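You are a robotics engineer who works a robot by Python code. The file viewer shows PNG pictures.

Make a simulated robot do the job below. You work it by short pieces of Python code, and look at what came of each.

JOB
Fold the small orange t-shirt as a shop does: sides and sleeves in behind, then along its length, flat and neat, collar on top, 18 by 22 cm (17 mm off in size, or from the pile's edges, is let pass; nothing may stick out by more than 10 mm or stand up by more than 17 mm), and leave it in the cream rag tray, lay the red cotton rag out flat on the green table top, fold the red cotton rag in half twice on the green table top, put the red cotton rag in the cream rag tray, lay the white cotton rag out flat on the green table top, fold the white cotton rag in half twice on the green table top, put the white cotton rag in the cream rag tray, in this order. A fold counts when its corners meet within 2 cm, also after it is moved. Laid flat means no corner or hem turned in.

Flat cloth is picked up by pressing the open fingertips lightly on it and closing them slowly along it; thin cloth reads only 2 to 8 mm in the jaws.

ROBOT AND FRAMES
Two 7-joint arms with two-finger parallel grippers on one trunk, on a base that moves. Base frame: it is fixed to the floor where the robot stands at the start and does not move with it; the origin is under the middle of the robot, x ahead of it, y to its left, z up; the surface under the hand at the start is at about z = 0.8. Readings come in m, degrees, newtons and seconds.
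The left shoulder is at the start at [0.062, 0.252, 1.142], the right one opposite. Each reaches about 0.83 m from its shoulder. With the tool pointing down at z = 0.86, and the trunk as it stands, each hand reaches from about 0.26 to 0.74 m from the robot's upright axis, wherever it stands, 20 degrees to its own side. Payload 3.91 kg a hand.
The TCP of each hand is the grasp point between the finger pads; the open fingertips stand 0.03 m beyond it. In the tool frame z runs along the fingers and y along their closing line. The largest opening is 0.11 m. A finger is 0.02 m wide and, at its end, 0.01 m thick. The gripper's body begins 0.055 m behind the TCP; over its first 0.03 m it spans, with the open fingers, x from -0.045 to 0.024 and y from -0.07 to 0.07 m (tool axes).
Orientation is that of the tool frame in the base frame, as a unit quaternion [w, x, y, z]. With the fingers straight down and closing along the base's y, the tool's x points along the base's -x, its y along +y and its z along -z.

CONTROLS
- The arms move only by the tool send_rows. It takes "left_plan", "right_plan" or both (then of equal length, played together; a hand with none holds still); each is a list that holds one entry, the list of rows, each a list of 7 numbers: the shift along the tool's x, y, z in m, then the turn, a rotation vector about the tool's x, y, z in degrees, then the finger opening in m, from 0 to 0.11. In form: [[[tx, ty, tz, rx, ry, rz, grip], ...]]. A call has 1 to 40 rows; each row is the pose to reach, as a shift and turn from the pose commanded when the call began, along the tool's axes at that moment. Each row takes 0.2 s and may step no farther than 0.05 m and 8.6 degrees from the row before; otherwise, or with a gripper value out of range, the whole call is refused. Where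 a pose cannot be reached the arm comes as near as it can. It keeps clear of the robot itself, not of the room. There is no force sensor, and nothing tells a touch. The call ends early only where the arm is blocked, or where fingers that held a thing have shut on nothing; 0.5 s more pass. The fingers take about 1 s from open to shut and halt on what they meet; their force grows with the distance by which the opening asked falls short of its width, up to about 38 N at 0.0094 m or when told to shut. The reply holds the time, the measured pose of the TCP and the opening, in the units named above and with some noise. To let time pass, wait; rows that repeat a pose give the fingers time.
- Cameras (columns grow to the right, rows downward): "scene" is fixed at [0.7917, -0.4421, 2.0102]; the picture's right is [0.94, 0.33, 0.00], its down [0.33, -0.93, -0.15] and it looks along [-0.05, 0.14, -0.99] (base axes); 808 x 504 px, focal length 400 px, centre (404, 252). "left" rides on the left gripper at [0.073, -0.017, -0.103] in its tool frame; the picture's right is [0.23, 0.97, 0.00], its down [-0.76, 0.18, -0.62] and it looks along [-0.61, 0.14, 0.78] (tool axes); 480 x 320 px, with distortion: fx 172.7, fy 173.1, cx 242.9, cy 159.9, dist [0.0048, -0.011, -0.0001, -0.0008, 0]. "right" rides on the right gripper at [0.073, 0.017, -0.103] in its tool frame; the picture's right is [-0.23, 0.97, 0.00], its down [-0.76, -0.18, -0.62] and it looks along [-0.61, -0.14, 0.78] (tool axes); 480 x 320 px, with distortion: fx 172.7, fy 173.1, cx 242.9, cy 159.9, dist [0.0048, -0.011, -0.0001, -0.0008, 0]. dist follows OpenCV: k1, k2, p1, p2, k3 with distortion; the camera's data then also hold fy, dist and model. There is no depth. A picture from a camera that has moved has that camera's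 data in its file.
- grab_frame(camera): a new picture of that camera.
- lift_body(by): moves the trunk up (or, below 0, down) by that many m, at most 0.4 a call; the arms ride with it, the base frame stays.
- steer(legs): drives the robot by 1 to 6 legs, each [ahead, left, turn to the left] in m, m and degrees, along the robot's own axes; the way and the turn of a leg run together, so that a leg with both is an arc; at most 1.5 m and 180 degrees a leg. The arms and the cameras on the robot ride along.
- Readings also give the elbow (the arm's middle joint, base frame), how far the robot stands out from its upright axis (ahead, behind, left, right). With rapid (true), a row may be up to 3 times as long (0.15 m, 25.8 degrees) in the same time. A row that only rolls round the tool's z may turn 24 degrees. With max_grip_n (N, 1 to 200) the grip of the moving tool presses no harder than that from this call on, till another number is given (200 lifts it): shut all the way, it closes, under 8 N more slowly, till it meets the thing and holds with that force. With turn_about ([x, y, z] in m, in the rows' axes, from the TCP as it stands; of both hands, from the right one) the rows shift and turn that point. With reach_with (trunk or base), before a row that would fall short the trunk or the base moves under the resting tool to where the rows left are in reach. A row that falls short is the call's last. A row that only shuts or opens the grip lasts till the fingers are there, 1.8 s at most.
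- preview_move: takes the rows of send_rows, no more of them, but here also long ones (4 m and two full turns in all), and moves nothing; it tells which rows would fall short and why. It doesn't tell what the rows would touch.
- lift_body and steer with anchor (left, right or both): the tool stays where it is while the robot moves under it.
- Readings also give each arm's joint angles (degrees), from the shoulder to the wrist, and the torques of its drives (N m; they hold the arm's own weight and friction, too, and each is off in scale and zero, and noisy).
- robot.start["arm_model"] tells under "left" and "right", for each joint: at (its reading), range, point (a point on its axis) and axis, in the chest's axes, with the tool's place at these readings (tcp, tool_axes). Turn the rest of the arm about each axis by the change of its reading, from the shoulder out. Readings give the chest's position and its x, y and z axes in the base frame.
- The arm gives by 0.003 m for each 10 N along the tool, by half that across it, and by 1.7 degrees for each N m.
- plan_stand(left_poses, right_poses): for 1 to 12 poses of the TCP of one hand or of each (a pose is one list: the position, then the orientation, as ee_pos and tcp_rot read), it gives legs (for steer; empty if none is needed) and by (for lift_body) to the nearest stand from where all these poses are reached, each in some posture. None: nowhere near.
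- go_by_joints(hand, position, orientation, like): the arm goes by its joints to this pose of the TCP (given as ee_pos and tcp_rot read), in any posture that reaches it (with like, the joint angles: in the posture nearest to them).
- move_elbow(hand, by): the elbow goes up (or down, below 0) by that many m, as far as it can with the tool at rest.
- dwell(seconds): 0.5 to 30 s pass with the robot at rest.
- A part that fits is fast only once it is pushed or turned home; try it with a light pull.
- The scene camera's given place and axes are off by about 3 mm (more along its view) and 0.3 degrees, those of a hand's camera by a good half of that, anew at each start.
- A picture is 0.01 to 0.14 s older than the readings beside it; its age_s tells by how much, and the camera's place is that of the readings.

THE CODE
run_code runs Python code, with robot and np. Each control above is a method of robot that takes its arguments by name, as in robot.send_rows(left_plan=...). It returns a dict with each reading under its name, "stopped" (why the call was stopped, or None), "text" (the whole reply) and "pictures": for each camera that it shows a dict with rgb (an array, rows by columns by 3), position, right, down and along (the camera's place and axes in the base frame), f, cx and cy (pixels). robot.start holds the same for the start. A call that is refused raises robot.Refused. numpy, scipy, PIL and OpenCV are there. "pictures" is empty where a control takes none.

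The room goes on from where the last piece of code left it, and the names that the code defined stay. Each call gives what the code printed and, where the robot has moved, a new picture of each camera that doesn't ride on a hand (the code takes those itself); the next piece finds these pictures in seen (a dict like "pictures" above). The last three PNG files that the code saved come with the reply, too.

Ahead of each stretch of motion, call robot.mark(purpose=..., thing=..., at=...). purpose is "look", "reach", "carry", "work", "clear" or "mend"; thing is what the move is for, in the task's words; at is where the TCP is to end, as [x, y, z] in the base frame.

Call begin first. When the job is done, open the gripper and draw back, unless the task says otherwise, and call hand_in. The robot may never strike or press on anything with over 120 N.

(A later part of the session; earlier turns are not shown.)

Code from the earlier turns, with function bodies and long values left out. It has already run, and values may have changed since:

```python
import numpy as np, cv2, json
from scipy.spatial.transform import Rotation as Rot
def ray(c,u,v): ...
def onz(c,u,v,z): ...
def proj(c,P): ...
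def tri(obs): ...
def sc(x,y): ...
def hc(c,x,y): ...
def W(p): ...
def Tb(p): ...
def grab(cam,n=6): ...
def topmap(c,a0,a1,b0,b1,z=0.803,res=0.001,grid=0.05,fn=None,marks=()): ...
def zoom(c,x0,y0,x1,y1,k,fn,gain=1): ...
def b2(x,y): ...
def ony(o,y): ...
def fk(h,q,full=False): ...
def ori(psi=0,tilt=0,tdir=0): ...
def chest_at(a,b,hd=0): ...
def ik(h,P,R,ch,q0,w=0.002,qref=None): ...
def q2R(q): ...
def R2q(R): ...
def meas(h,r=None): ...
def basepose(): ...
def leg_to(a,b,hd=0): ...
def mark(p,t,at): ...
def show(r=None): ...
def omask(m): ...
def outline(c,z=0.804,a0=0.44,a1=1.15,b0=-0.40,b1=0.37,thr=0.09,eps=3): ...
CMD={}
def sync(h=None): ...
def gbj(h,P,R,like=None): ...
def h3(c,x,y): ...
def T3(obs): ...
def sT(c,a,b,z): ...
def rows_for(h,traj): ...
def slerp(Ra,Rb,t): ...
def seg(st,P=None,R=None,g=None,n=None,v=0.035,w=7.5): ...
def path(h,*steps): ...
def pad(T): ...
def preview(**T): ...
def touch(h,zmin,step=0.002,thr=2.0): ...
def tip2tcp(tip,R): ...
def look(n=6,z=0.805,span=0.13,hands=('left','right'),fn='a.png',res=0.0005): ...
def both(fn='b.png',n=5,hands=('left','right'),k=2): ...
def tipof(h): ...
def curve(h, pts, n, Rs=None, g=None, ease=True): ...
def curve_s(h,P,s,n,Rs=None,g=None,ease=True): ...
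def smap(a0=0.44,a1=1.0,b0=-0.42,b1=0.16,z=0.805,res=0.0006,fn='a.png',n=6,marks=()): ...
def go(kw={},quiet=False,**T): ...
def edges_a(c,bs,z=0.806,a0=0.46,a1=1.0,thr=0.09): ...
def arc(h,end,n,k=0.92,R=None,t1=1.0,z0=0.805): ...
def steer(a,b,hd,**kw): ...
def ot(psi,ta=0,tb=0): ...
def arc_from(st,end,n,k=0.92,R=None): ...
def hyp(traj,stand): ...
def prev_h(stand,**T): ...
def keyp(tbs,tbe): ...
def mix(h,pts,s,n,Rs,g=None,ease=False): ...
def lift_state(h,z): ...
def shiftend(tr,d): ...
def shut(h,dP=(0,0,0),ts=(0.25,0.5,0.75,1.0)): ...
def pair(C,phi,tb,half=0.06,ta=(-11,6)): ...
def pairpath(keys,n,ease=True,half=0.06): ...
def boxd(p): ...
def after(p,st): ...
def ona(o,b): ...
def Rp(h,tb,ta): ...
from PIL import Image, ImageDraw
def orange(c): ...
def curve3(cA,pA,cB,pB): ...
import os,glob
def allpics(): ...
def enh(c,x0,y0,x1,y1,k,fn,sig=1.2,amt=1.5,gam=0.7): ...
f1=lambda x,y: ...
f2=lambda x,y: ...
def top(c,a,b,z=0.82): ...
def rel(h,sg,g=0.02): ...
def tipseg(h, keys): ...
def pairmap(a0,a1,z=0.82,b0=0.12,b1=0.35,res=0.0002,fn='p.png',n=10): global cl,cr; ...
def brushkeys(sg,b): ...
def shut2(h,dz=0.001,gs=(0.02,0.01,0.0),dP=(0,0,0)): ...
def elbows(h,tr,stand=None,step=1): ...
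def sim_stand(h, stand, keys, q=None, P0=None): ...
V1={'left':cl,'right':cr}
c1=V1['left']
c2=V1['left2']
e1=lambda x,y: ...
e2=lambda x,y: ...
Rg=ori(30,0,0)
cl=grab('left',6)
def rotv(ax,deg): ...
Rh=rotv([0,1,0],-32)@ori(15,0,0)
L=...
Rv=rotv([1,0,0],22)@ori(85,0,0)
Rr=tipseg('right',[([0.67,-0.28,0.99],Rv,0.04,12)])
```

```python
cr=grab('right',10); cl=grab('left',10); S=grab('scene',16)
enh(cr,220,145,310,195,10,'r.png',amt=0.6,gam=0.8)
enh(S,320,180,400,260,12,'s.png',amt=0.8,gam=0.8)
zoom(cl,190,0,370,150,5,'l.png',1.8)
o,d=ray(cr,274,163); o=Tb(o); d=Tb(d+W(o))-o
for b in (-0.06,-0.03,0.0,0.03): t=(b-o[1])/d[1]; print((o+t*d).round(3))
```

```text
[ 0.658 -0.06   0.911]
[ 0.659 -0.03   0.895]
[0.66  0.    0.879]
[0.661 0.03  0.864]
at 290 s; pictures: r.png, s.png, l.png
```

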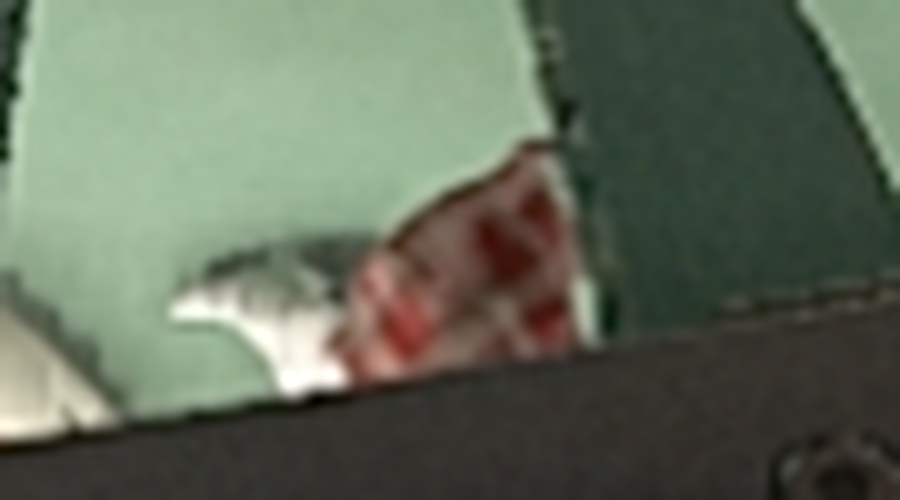

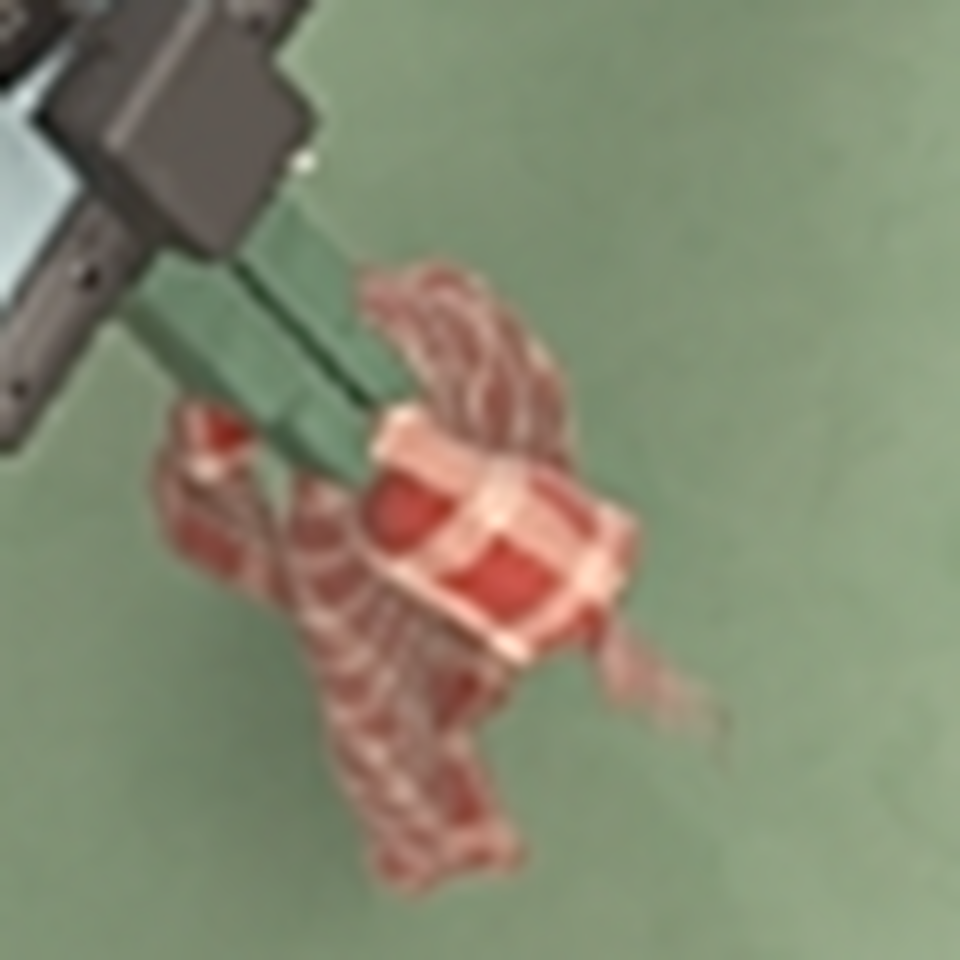

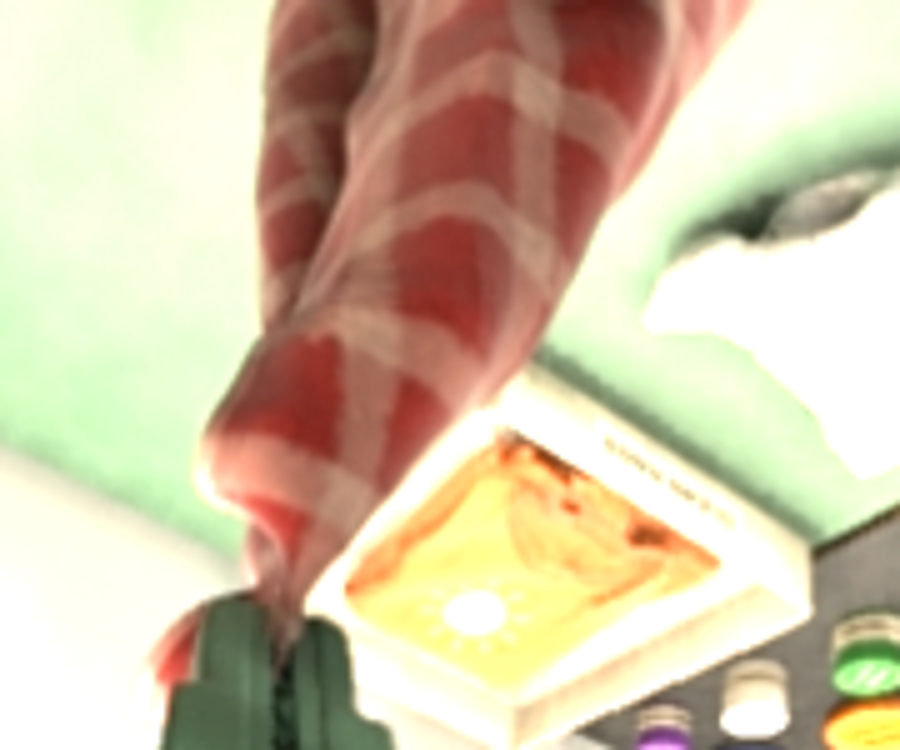

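```python
mark('work','red cotton rag',[0.62,0.08,0.88])
L=tipseg('left',[([0.66,-0.12,1.13],rotv([0,1,0],-28)@ori(10,0,0),0.0,4),([0.65,-0.14,1.085],rotv([0,1,0],-24)@ori(5,0,0),0.0,3),([0.645,-0.105,1.03],rotv([0,1,0],-18)@ori(0,0,0),0.0,3),([0.63,0.0,0.92],rotv([0,1,0],-8)@ori(-10,0,0),0.0,6),([0.62,0.085,0.85],ori(-15,0,0),0.0,5)])
preview(left=L)
go(left=L); show()
both('h.png',6)
smap(0.46,0.80,-0.26,0.16,0.81,0.0004,'m.png',12)
```

```text
every row is in reach
left t 294.4 tip [0.6206 0.086  0.8493] err mm [ 0.5  1.  -0.7] deg [-0.1 -0.1 -0.1] open 0.0019 q [ 121   48 -110  104   89  -73   40] tq [18.01, 0.34, 7.73, 0.38]
t 294.4 stopped None base [ 0.123 -0.169 -0.1  ] chest [ 0.168 -0.171  1.156]
  left [0.6205 0.086  0.8793] z [ 0. -0. -1.] x [-0.97  0.26 -0.  ] open 0.0019 q [121.0, 48.5, -110.3, 104.2, 89.3, -73.0, 40.2] elb [0.43 0.31 1.16]
  right [ 0.6705 -0.2914  1.0174] z [ 0.    0.37 -0.93] x [-0.09 -0.93 -0.37] open 0.0413 q [109.5, 34.7, -72.8, 91.3, 97.1, -85.6, -29.0] elb [ 0.47 -0.59  1.12]
at 294 s; pictures: scene, h.png, m.png
```

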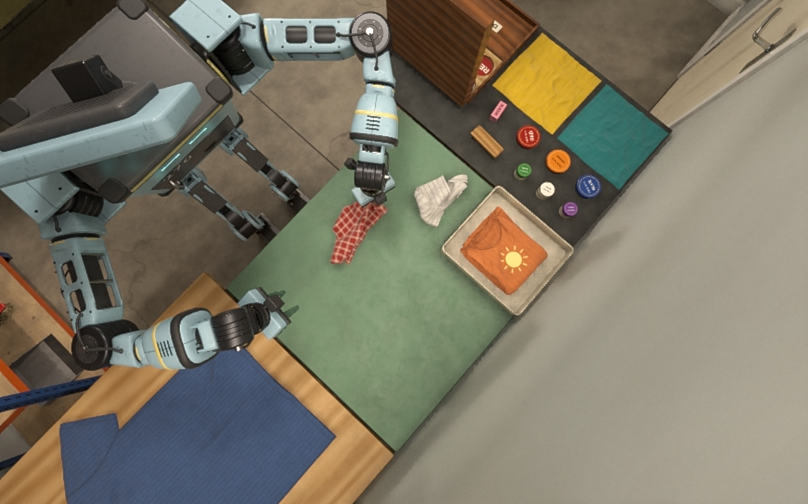

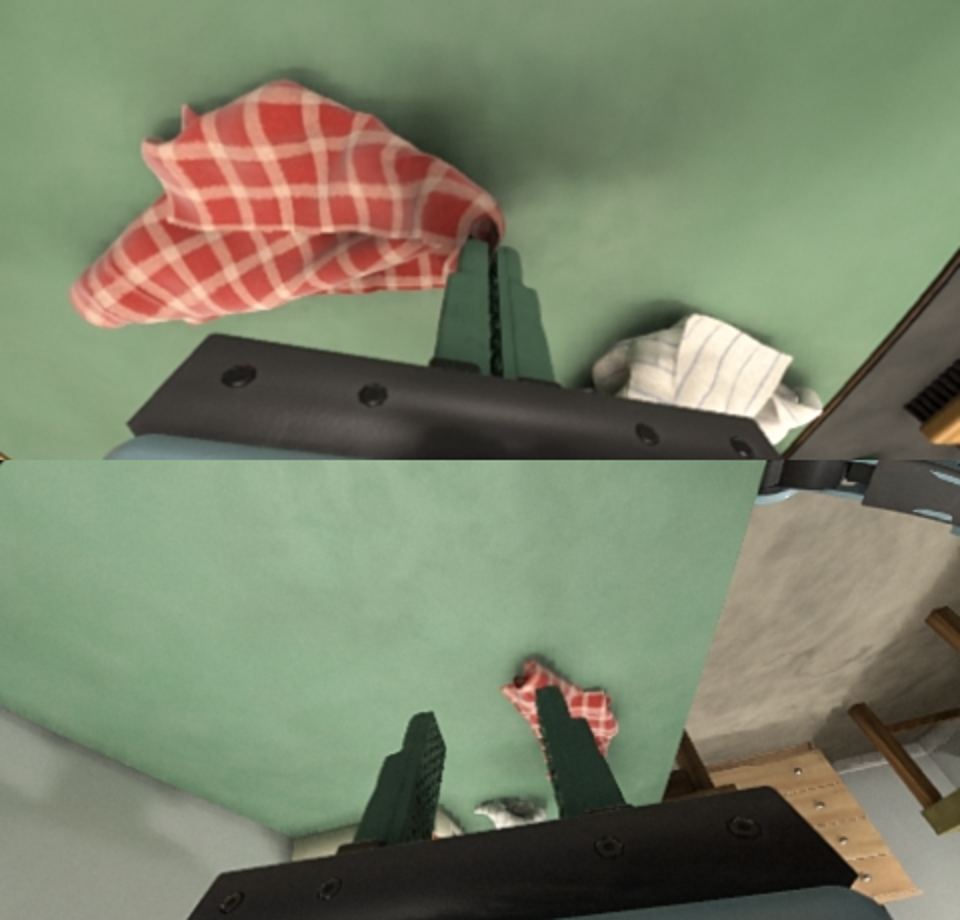

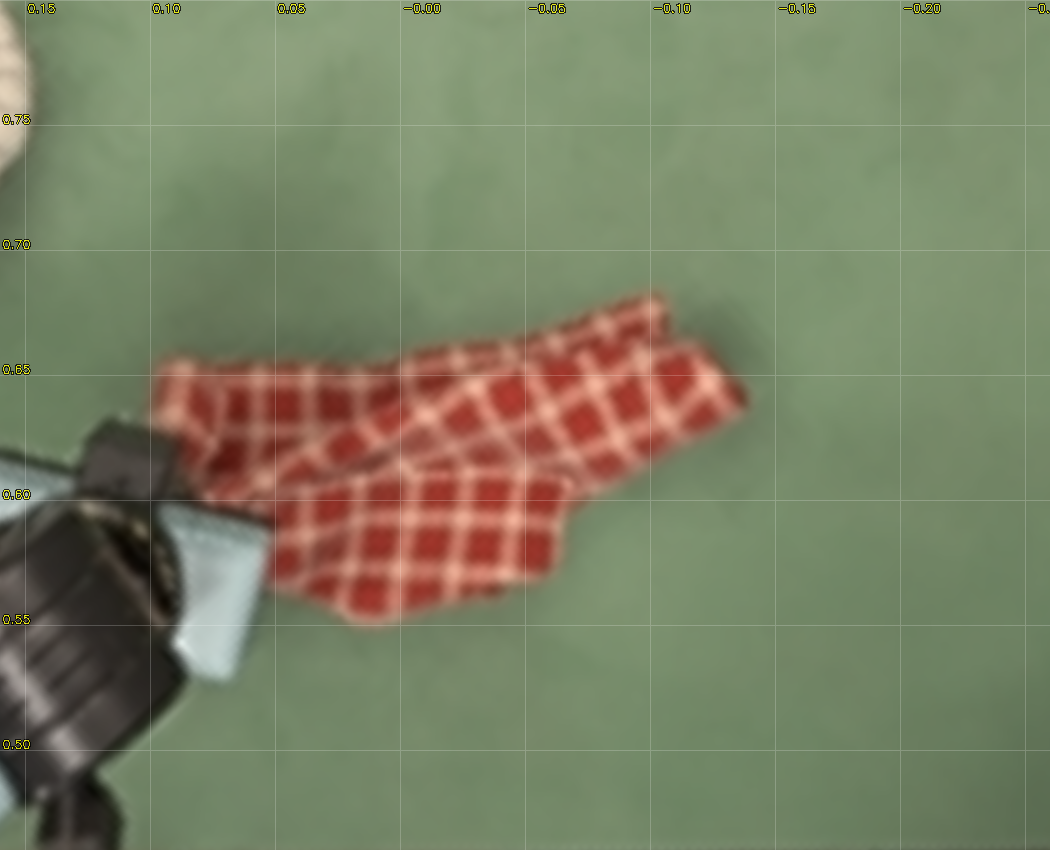

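```python
cl=grab('left',20); cr=grab('right',12); V2={'left':cl,'right':cr}
enh(cl,25,25,265,175,5,'l.png',amt=0.6,gam=0.85)
topmap(cl,0.53,0.71,-0.16,0.12,0.815,0.00025,0.01,'t.png')
enh(cr,240,85,325,160,10,'r.png',amt=0.6,gam=0.85)
```

```text
at 294 s; pictures: l.png, t.png, r.png
```

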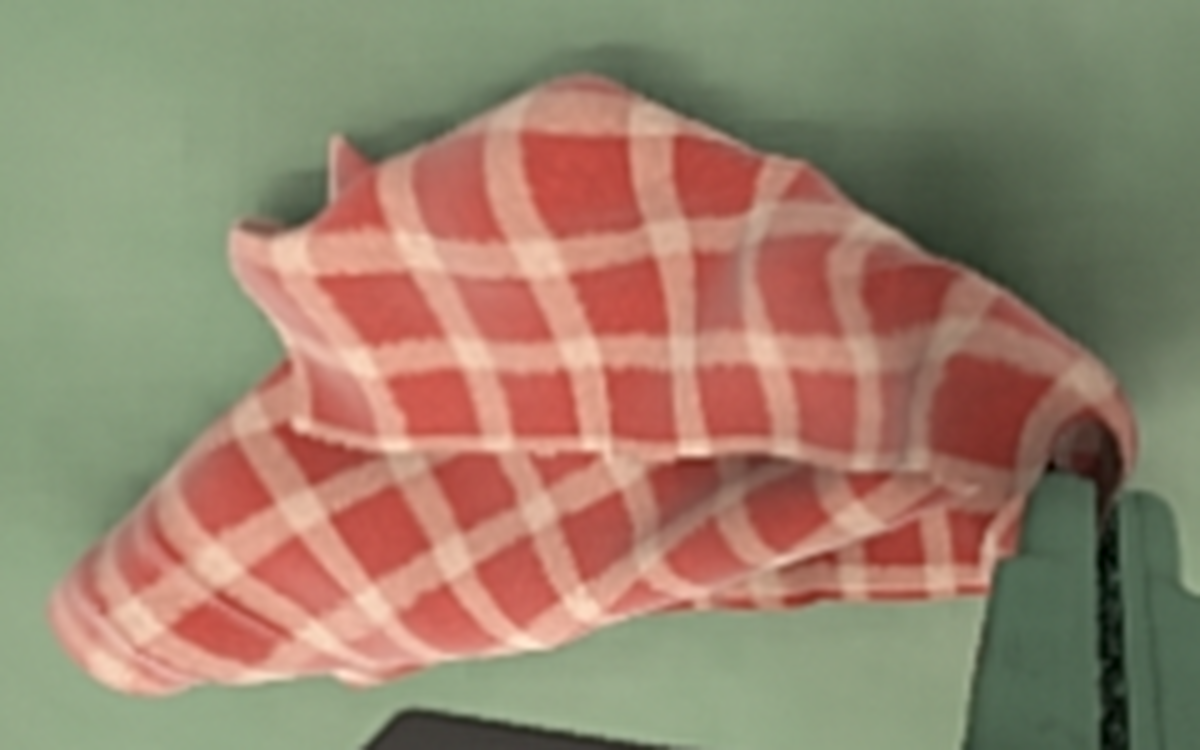

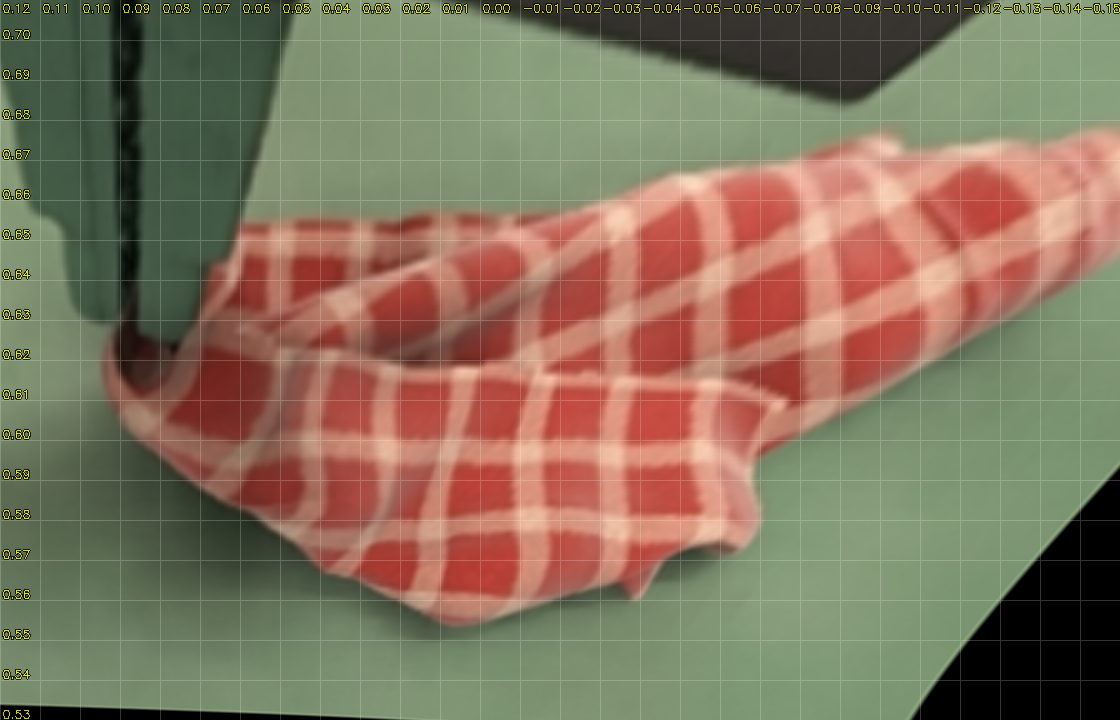

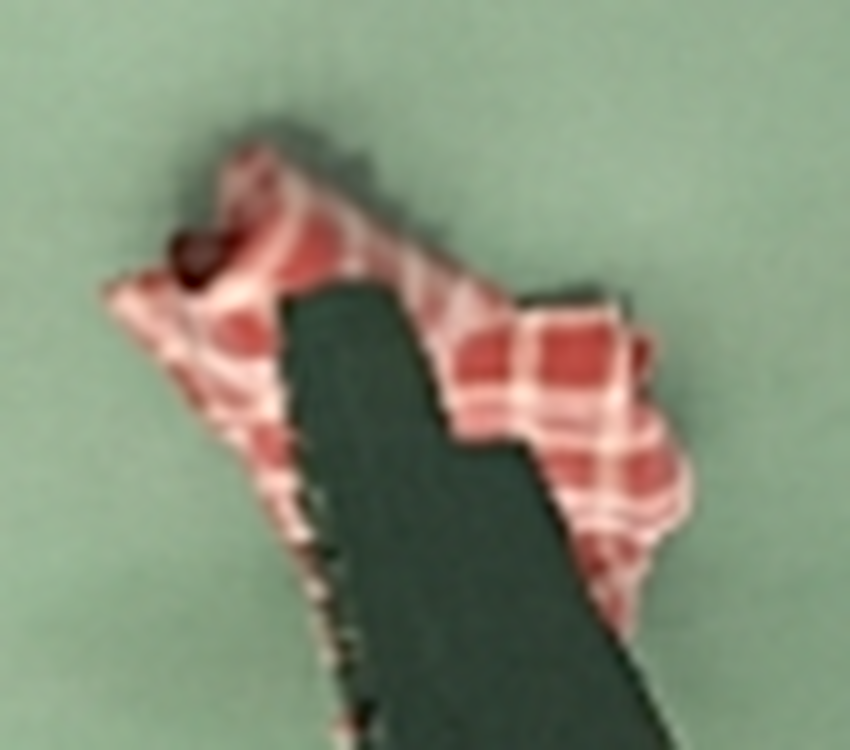

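```python
mark('clear','red cotton rag',[0.63,0.10,0.93])
Rl=ori(-15,0,0)
L=tipseg('left',[([0.607,0.095,0.822],Rl,0.0,3),([0.606,0.096,0.823],Rl,0.035,2),([0.606,0.097,0.85],Rl,0.04,2),([0.635,0.10,0.89],ori(-55,0,0),0.04,6)])
Rr=tipseg('right',[([0.665,-0.125,0.89],ori(75,0,0),0.04,13)])
preview(left=L,right=Rr)
go(left=L,right=Rr); show()
def pairmap2(a0,a1,b0,b1,z=0.805,res=0.0003,fn='p.png',n=10,stack='v'):
    global cl,cr
    cl=grab('left',n); cr=grab('right',n)
    topmap(cl,a0,a1,b0,b1,z,res,0.01 if res<0.00031 else 0.02,'l2.png'); topmap(cr,a0,a1,b0,b1,z,res,0.01 if res<0.00031 else 0.02,'r2.png')
    A=[np.array(Image.open('l2.png')),np.array(Image.open('r2.png'))]
    Image.fromarray(np.vstack(A) if stack=='v' else np.hstack(A)).save(fn)
    os.remove('l2.png'); os.remove('r2.png')
    print('cams',Tb(cl['position']),Tb(cr['position']))
pairmap2(0.55,0.71,-0.17,0.14,0.805,0.00027)
```

```text
every row is in reach
left t 297.5 tip [0.6359 0.1004 0.8899] err mm [ 0.9  0.3 -0.1] deg [ 0.1 -0.   0. ] open 0.0403 q [ 124   50 -108  102   93  -78   -4] tq [16.95, 0.37, 8.09, -0.2]
right t 297.5 tip [ 0.6658 -0.1253  0.8894] err mm [ 0.7 -0.3 -0.6] deg [-0.1 -0.2 -0.1] open 0.0413 q [110   0 -88  67  84 -89  -8] tq [16.43, -1.24, 6.97, 0.01]
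t 297.5 stopped None base [ 0.123 -0.169 -0.1  ] chest [ 0.167 -0.171  1.156]
  left [0.6359 0.1003 0.9199] z [ 0.  0. -1.] x [-0.57  0.82  0.  ] open 0.0403 q [124.4, 49.5, -107.8, 101.6, 93.1, -77.8, -3.9] elb [0.42 0.32 1.17]
  right [ 0.6657 -0.1253  0.9194] z [ 0. -0. -1.] x [-0.26 -0.97 -0.  ] open 0.0413 q [110.3, 0.3, -88.2, 67.3, 84.0, -89.4, -8.2] elb [ 0.52 -0.4   1.11]
cams [0.5797 0.1495 1.0231] [ 0.631  -0.1905  1.0223]
at 297 s; pictures: scene, p.png
```

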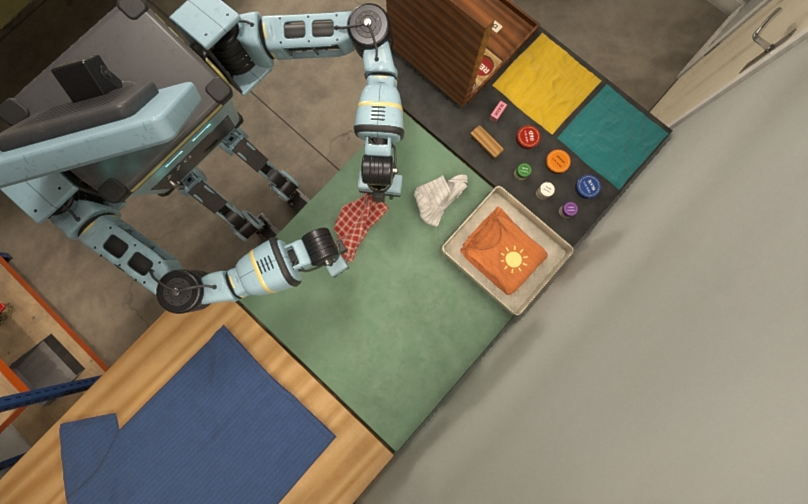

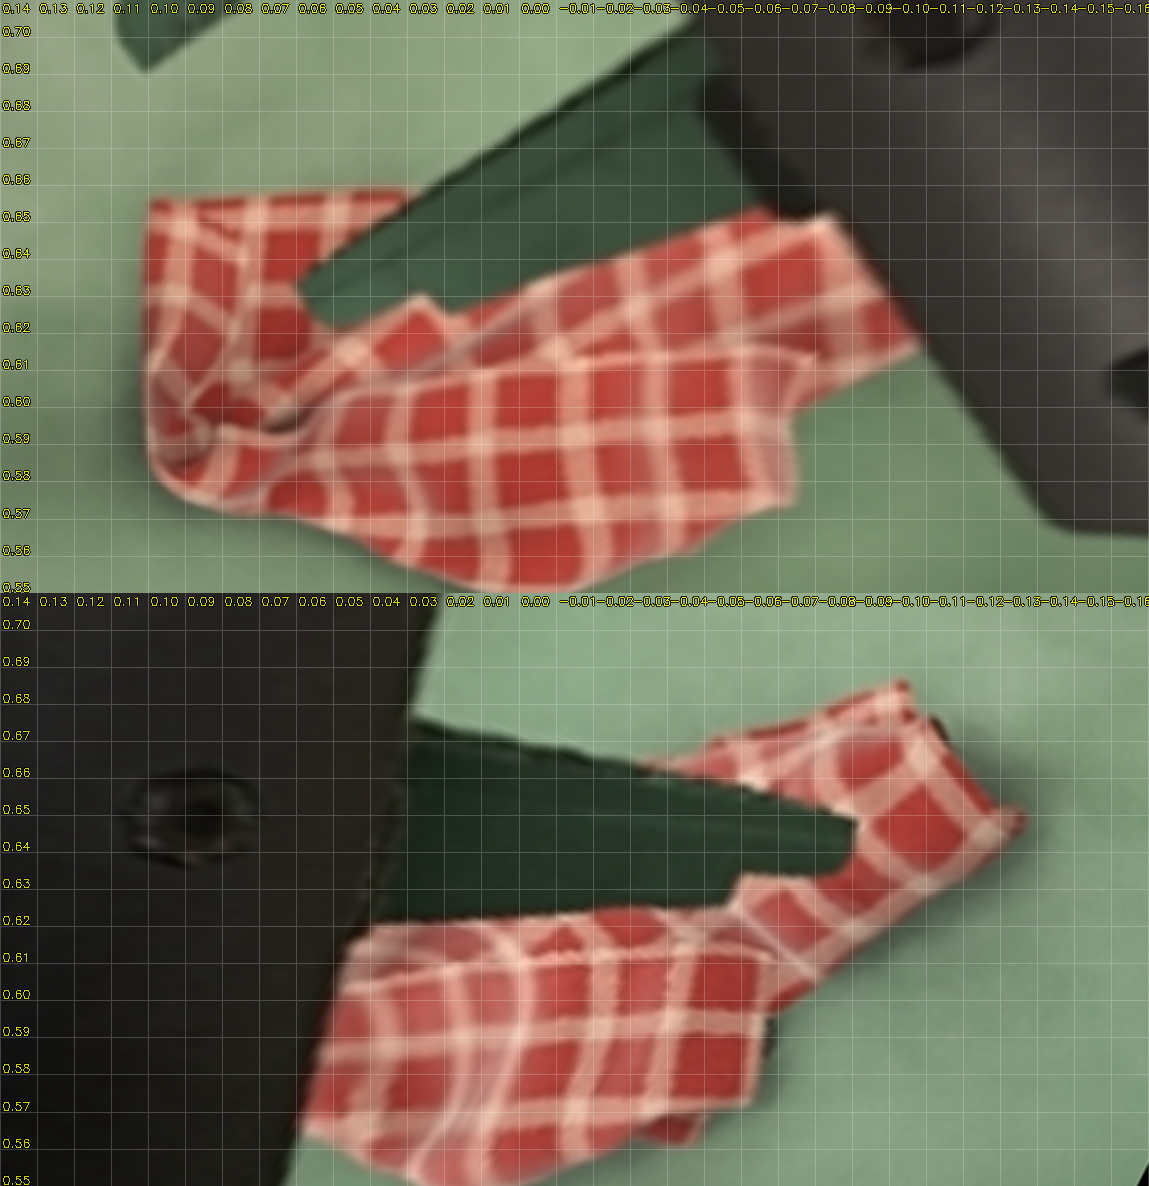

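```python
cl=grab('left',20); cr=grab('right',20); V3={'left':cl,'right':cr}
def zat(c,P,w,h,k,fn,**kw):
    p=np.ravel(proj(c,W(np.array(P,float)))).astype(int); x0=int(np.clip(p[0]-w//2,0,c['rgb'].shape[1]-w)); y0=int(np.clip(p[1]-h//2,0,c['rgb'].shape[0]-h))
    enh(c,x0,y0,x0+w,y0+h,k,fn,**({'amt':0.6,'gam':0.85}|kw)); print(fn,x0,y0,k); return lambda x,y:(x0+(x+0.5)/k-0.5,y0+(y+0.5)/k-0.5)
fl=zat(cl,[0.62,0.07,0.81],100,80,11,'l.png'); fr=zat(cr,[0.65,-0.09,0.81],100,80,11,'r.png')
smap(0.53,0.72,-0.17,0.14,0.805,0.00027,'m.png',20)
```

```text
l.png 167 66 11
r.png 216 77 11
at 297 s; pictures: l.png, r.png, m.png
```

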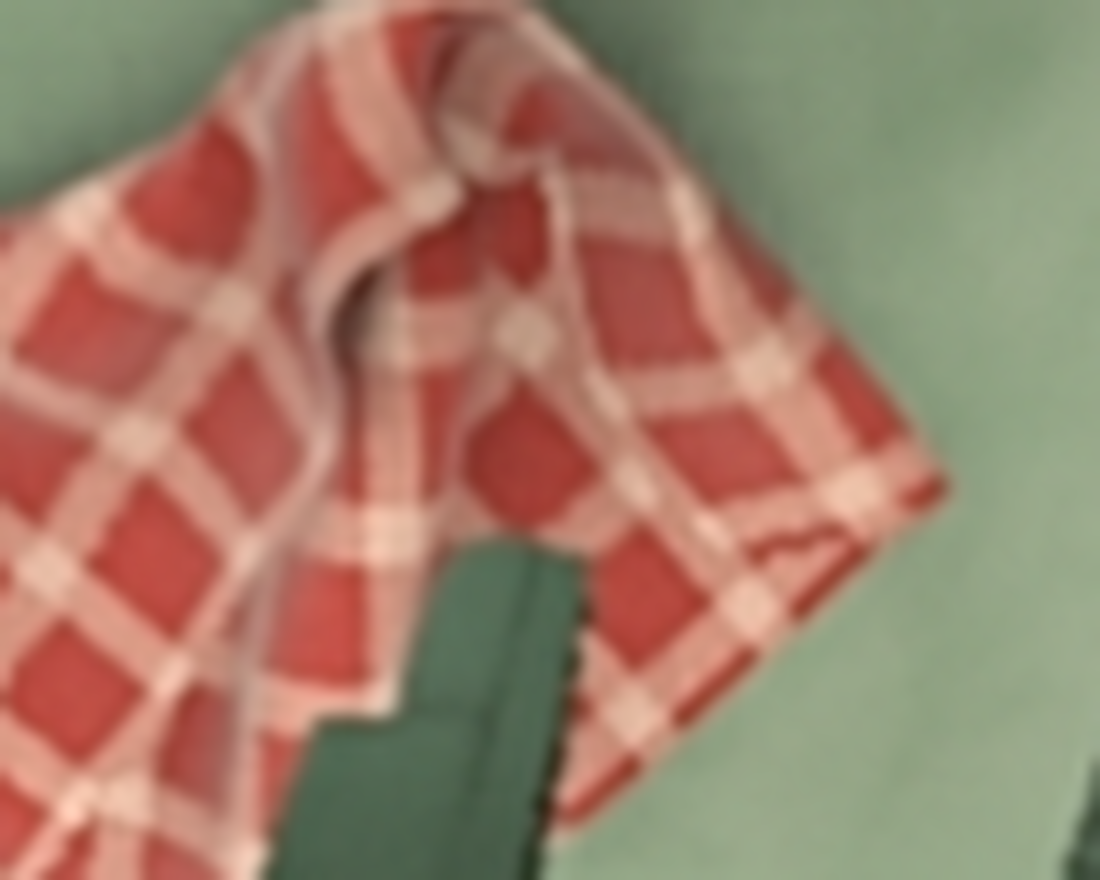

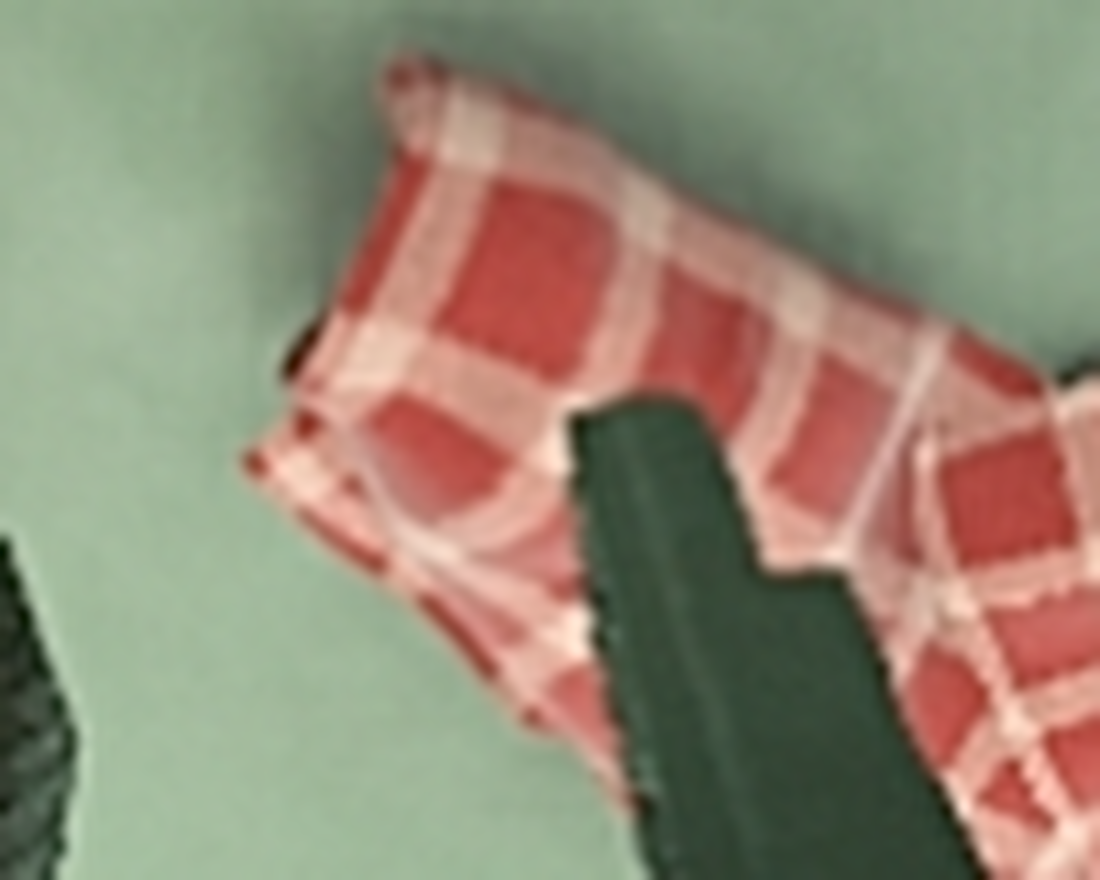

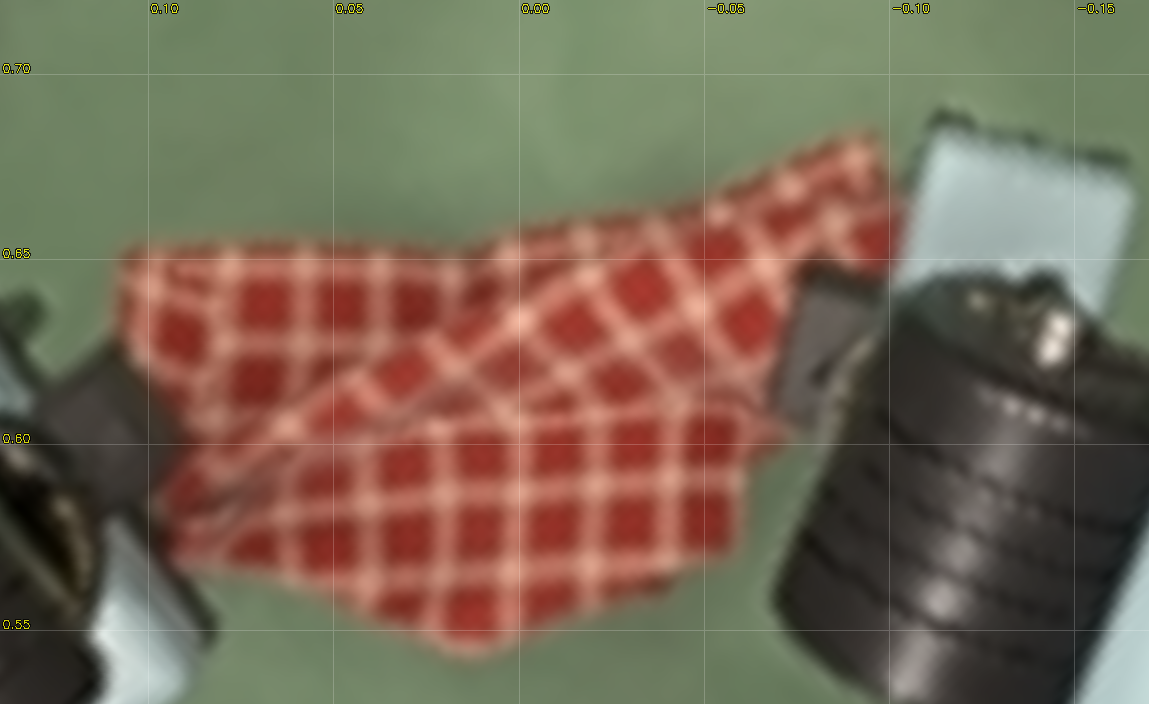

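```python
print('B',Tb(onz(cl,*fl(735,565),0.806)).round(4),'fold',Tb(onz(cl,*fl(948,485),0.805)).round(4))
mark('reach','red cotton rag corners',[0.665,0.0,0.835])
RB=ori(0,0,0); RC=ori(23,0,0)
L=tipseg('left',[([0.642,0.095,0.84],RB,0.056,8)])
Rr=tipseg('right',[([0.690,-0.090,0.84],RC,0.036,8)])
preview(left=L,right=Rr)
go(left=L,right=Rr)
cl=grab('left',12); cr=grab('right',12); V4={'left':cl,'right':cr}
topmap(cl,0.58,0.68,0.03,0.14,0.806,0.00012,0.01,'l.png')
topmap(cr,0.63,0.72,-0.14,-0.03,0.806,0.00012,0.01,'r.png')
```

```text
B [0.6455 0.0738 0.806 ] fold [0.6554 0.0994 0.805 ]
every row is in reach
left t 299.5 tip [0.6429 0.0968 0.8393] err mm [ 0.9  1.7 -0.7] deg [0.2 0.  0.1] open 0.0564 q [ 120   47 -110   98   90  -72   51] tq [17.71, 0.95, 8.0, -0.04]
right t 299.5 tip [ 0.6903 -0.0899  0.8388] err mm [ 0.4  0.1 -1.2] deg [ 0.   0.3 -0.1] open 0.0353 q [106 -11 -89  47  81 -85  34] tq [15.68, -2.44, 5.39, -0.07]
at 300 s; pictures: scene, l.png, r.png
```

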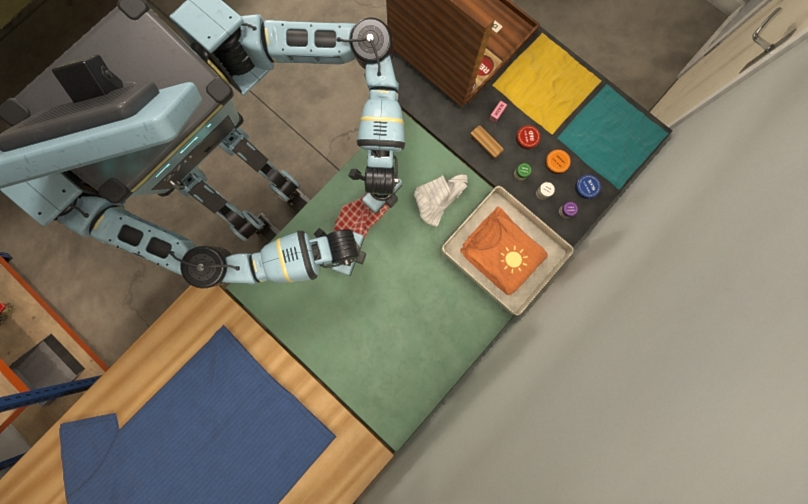

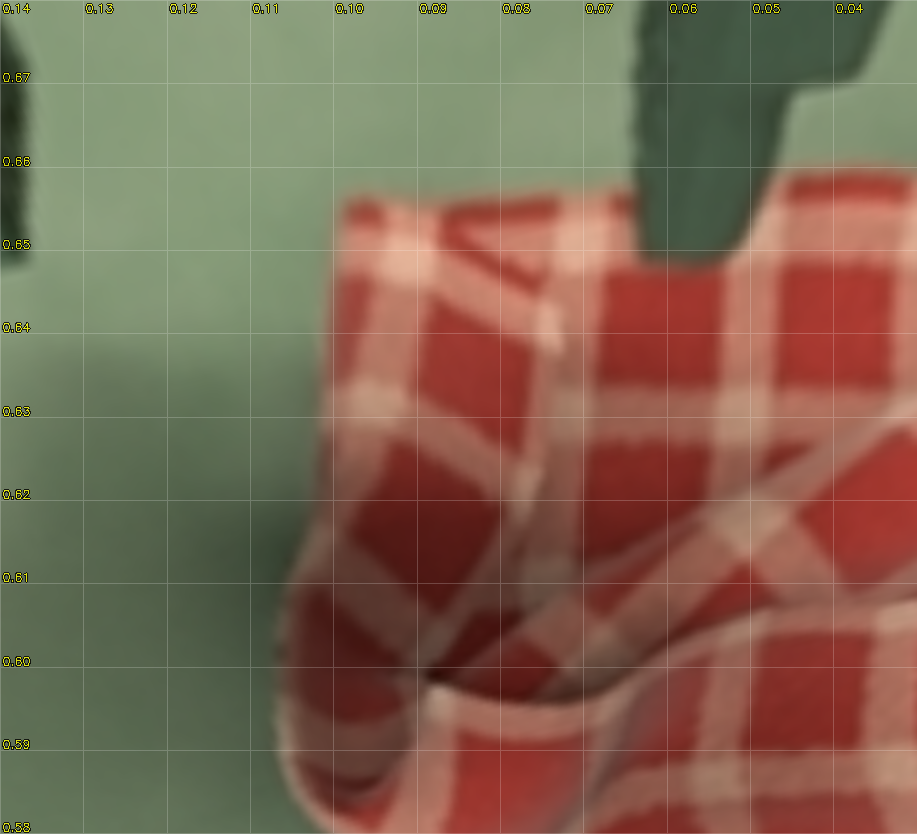

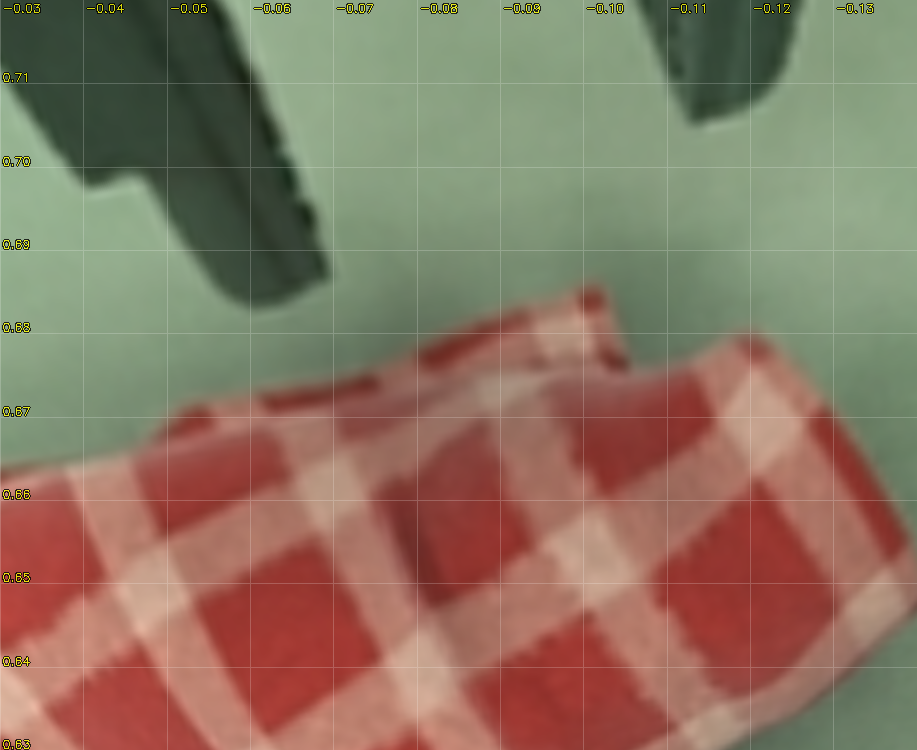

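```python
RC=ori(19,0,0); u=np.array([-np.sin(np.radians(19)),np.cos(np.radians(19)),0])
c0=np.array([0.6855,-0.1025,0.0])+u*0.009
L=tipseg('left',[([0.644,0.099,0.815],RB,0.062,3),([0.644,0.099,0.8025],RB,0.062,3)])
Rr=tipseg('right',[(c0+[0.004,0,0.818],RC,0.026,3),(c0+[0,0,0.800],RC,0.026,3)])
go(left=L,right=Rr)
cl=grab('left',8); cr=grab('right',8)
zoom(cl,160,40,340,170,5,'l.png',1.2); zoom(cr,160,40,340,170,5,'r.png',1.2)
```

```text
left t 301.3 tip [0.6444 0.0991 0.8039] err mm [0.4 0.2 1.4] deg [-0.2 -0.2  0. ] open 0.0629 q [ 117   46 -112   96   88  -68   50] tq [15.79, 0.64, 6.55, 0.66]
right t 301.3 tip [ 0.6841 -0.0939  0.8032] err mm [ 1.6 -0.   3.2] deg [ 0.2  0.1 -0.1] open 0.0259 q [102 -10 -90  47  78 -82  39] tq [11.94, -2.57, 3.43, 0.46]
at 301 s; pictures: scene, l.png, r.png
```

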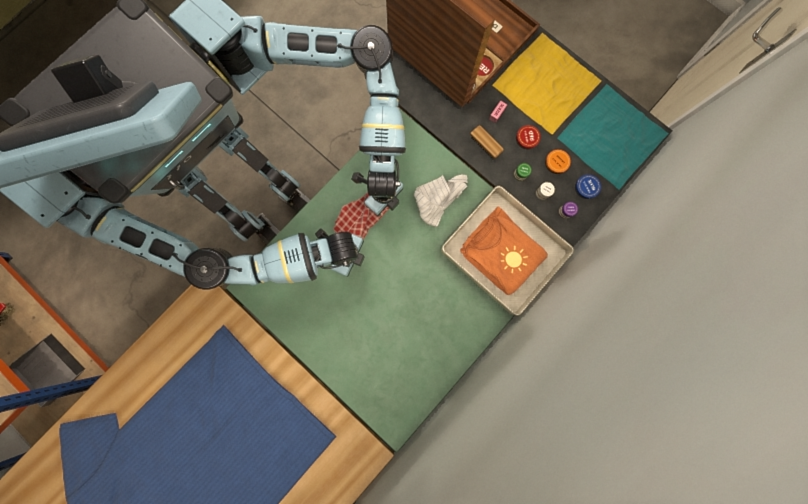

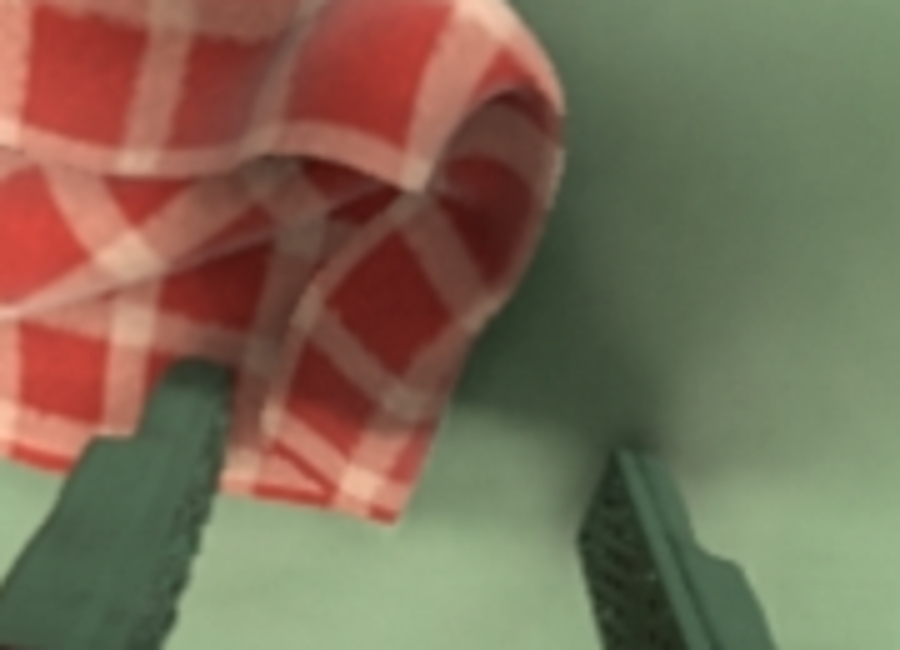

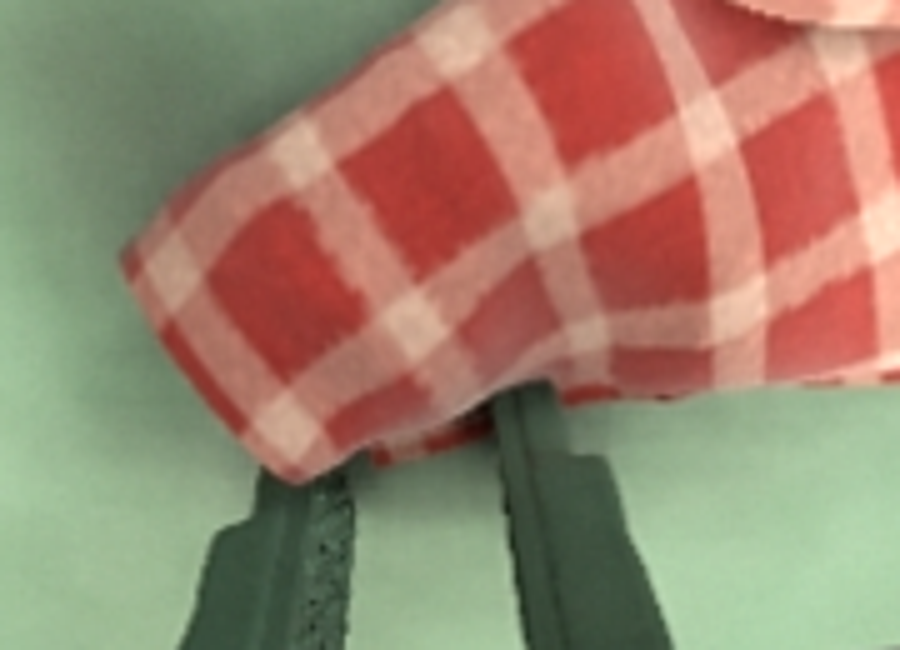

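```python
def closeto(h,shift,dz,gs,n_each=1):
    p,R,g0=CMD[h]; out=[]
    for g in gs:
        f=(g0-g)/g0
        out.append([p+np.array(shift)*f+[0,0,dz],R,g])
    return out
Rr=closeto('right',u*0.011,0.0015,[0.021,0.016,0.011,0.006,0.0,0.0])
go(right=Rr)
L=closeto('left',[0,0.031,0],0.0022,[0.056,0.049,0.042,0.035,0.028])
go(left=L)
cl=grab('left',8); cr=grab('right',8)
zoom(cl,130,40,340,170,5,'l.png',1.2); zoom(cr,160,40,340,170,5,'r.png',1.2)
```

```text
right t 302.8 tip [ 0.6797 -0.0826  0.8033] err mm [0.7 0.8 1.8] deg [ 0.3 -0.  -0.1] open 0.0019 q [102 -12 -90  46  78 -83  39] tq [12.54, -2.29, 4.13, 0.32]
left t 304.3 tip [0.644  0.117  0.8045] err mm [ 0.   1.1 -0.2] deg [-0.   0.1 -0.1] open 0.0422 q [ 117   48 -112   95   89  -68   48] tq [18.48, 1.1, 7.25, 0.4]
at 305 s; pictures: scene, l.png, r.png
```

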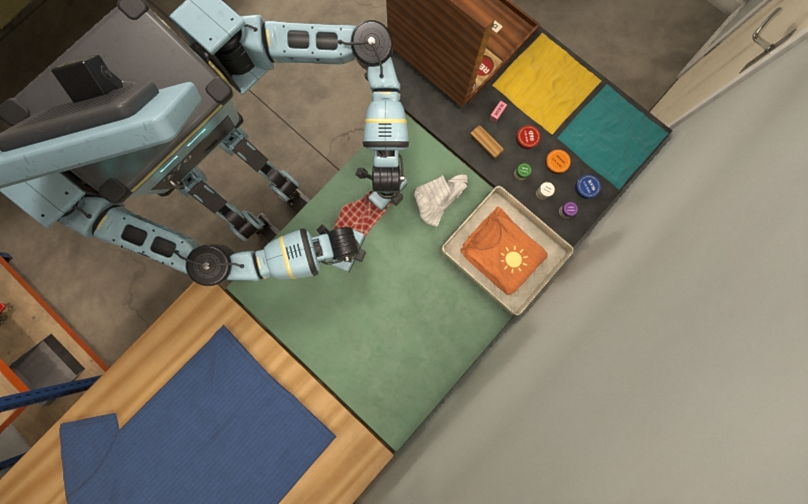

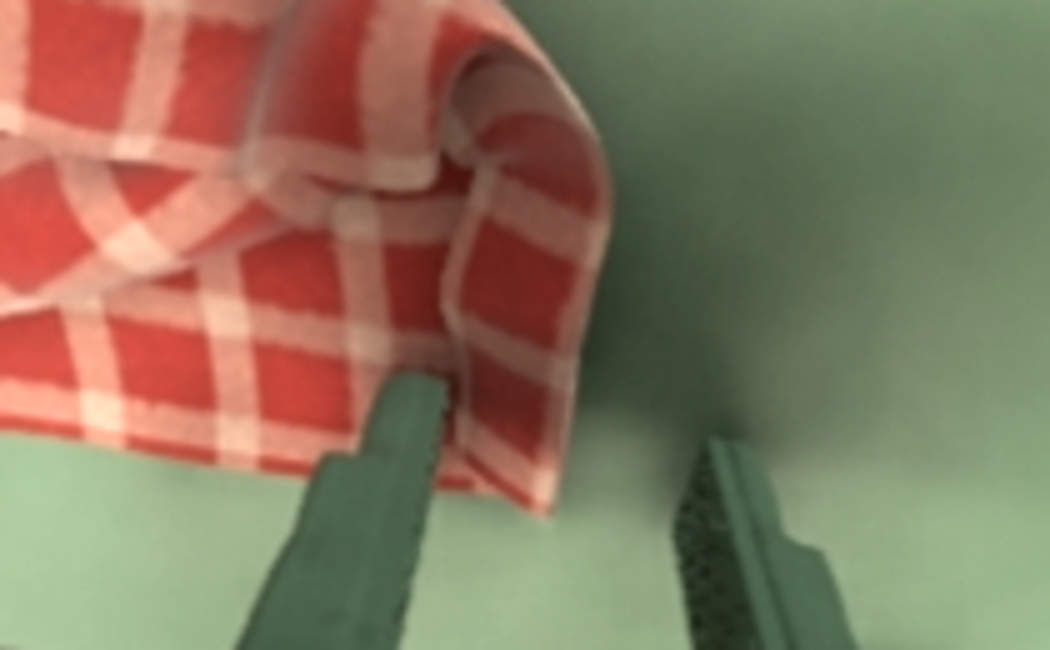

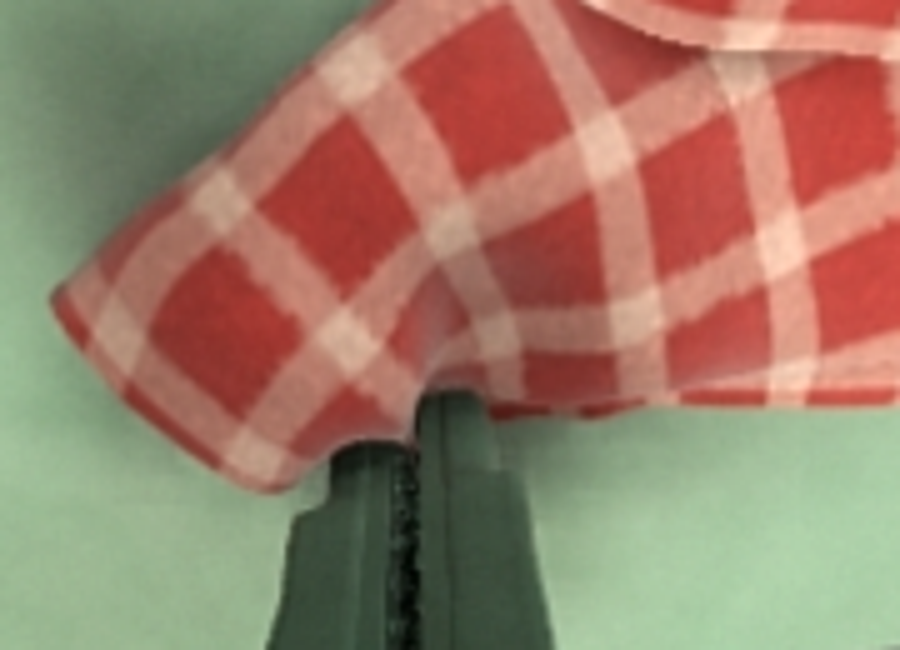

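```python
r=robot.grab_frame(camera='left'); print({k:r.get(k) for k in ['time','left_opening','right_opening']})
cl=grab('left',10)
zoom(cl,150,40,330,170,6,'l.png',1.3)
topmap(cl,0.59,0.68,0.04,0.16,0.806,0.00012,0.01,'t.png')
smap(0.53,0.72,-0.17,0.17,0.805,0.0003,'m.png',10)
```

```text
{'time': None, 'left_opening': None, 'right_opening': None}
at 305 s; pictures: l.png, t.png, m.png
```

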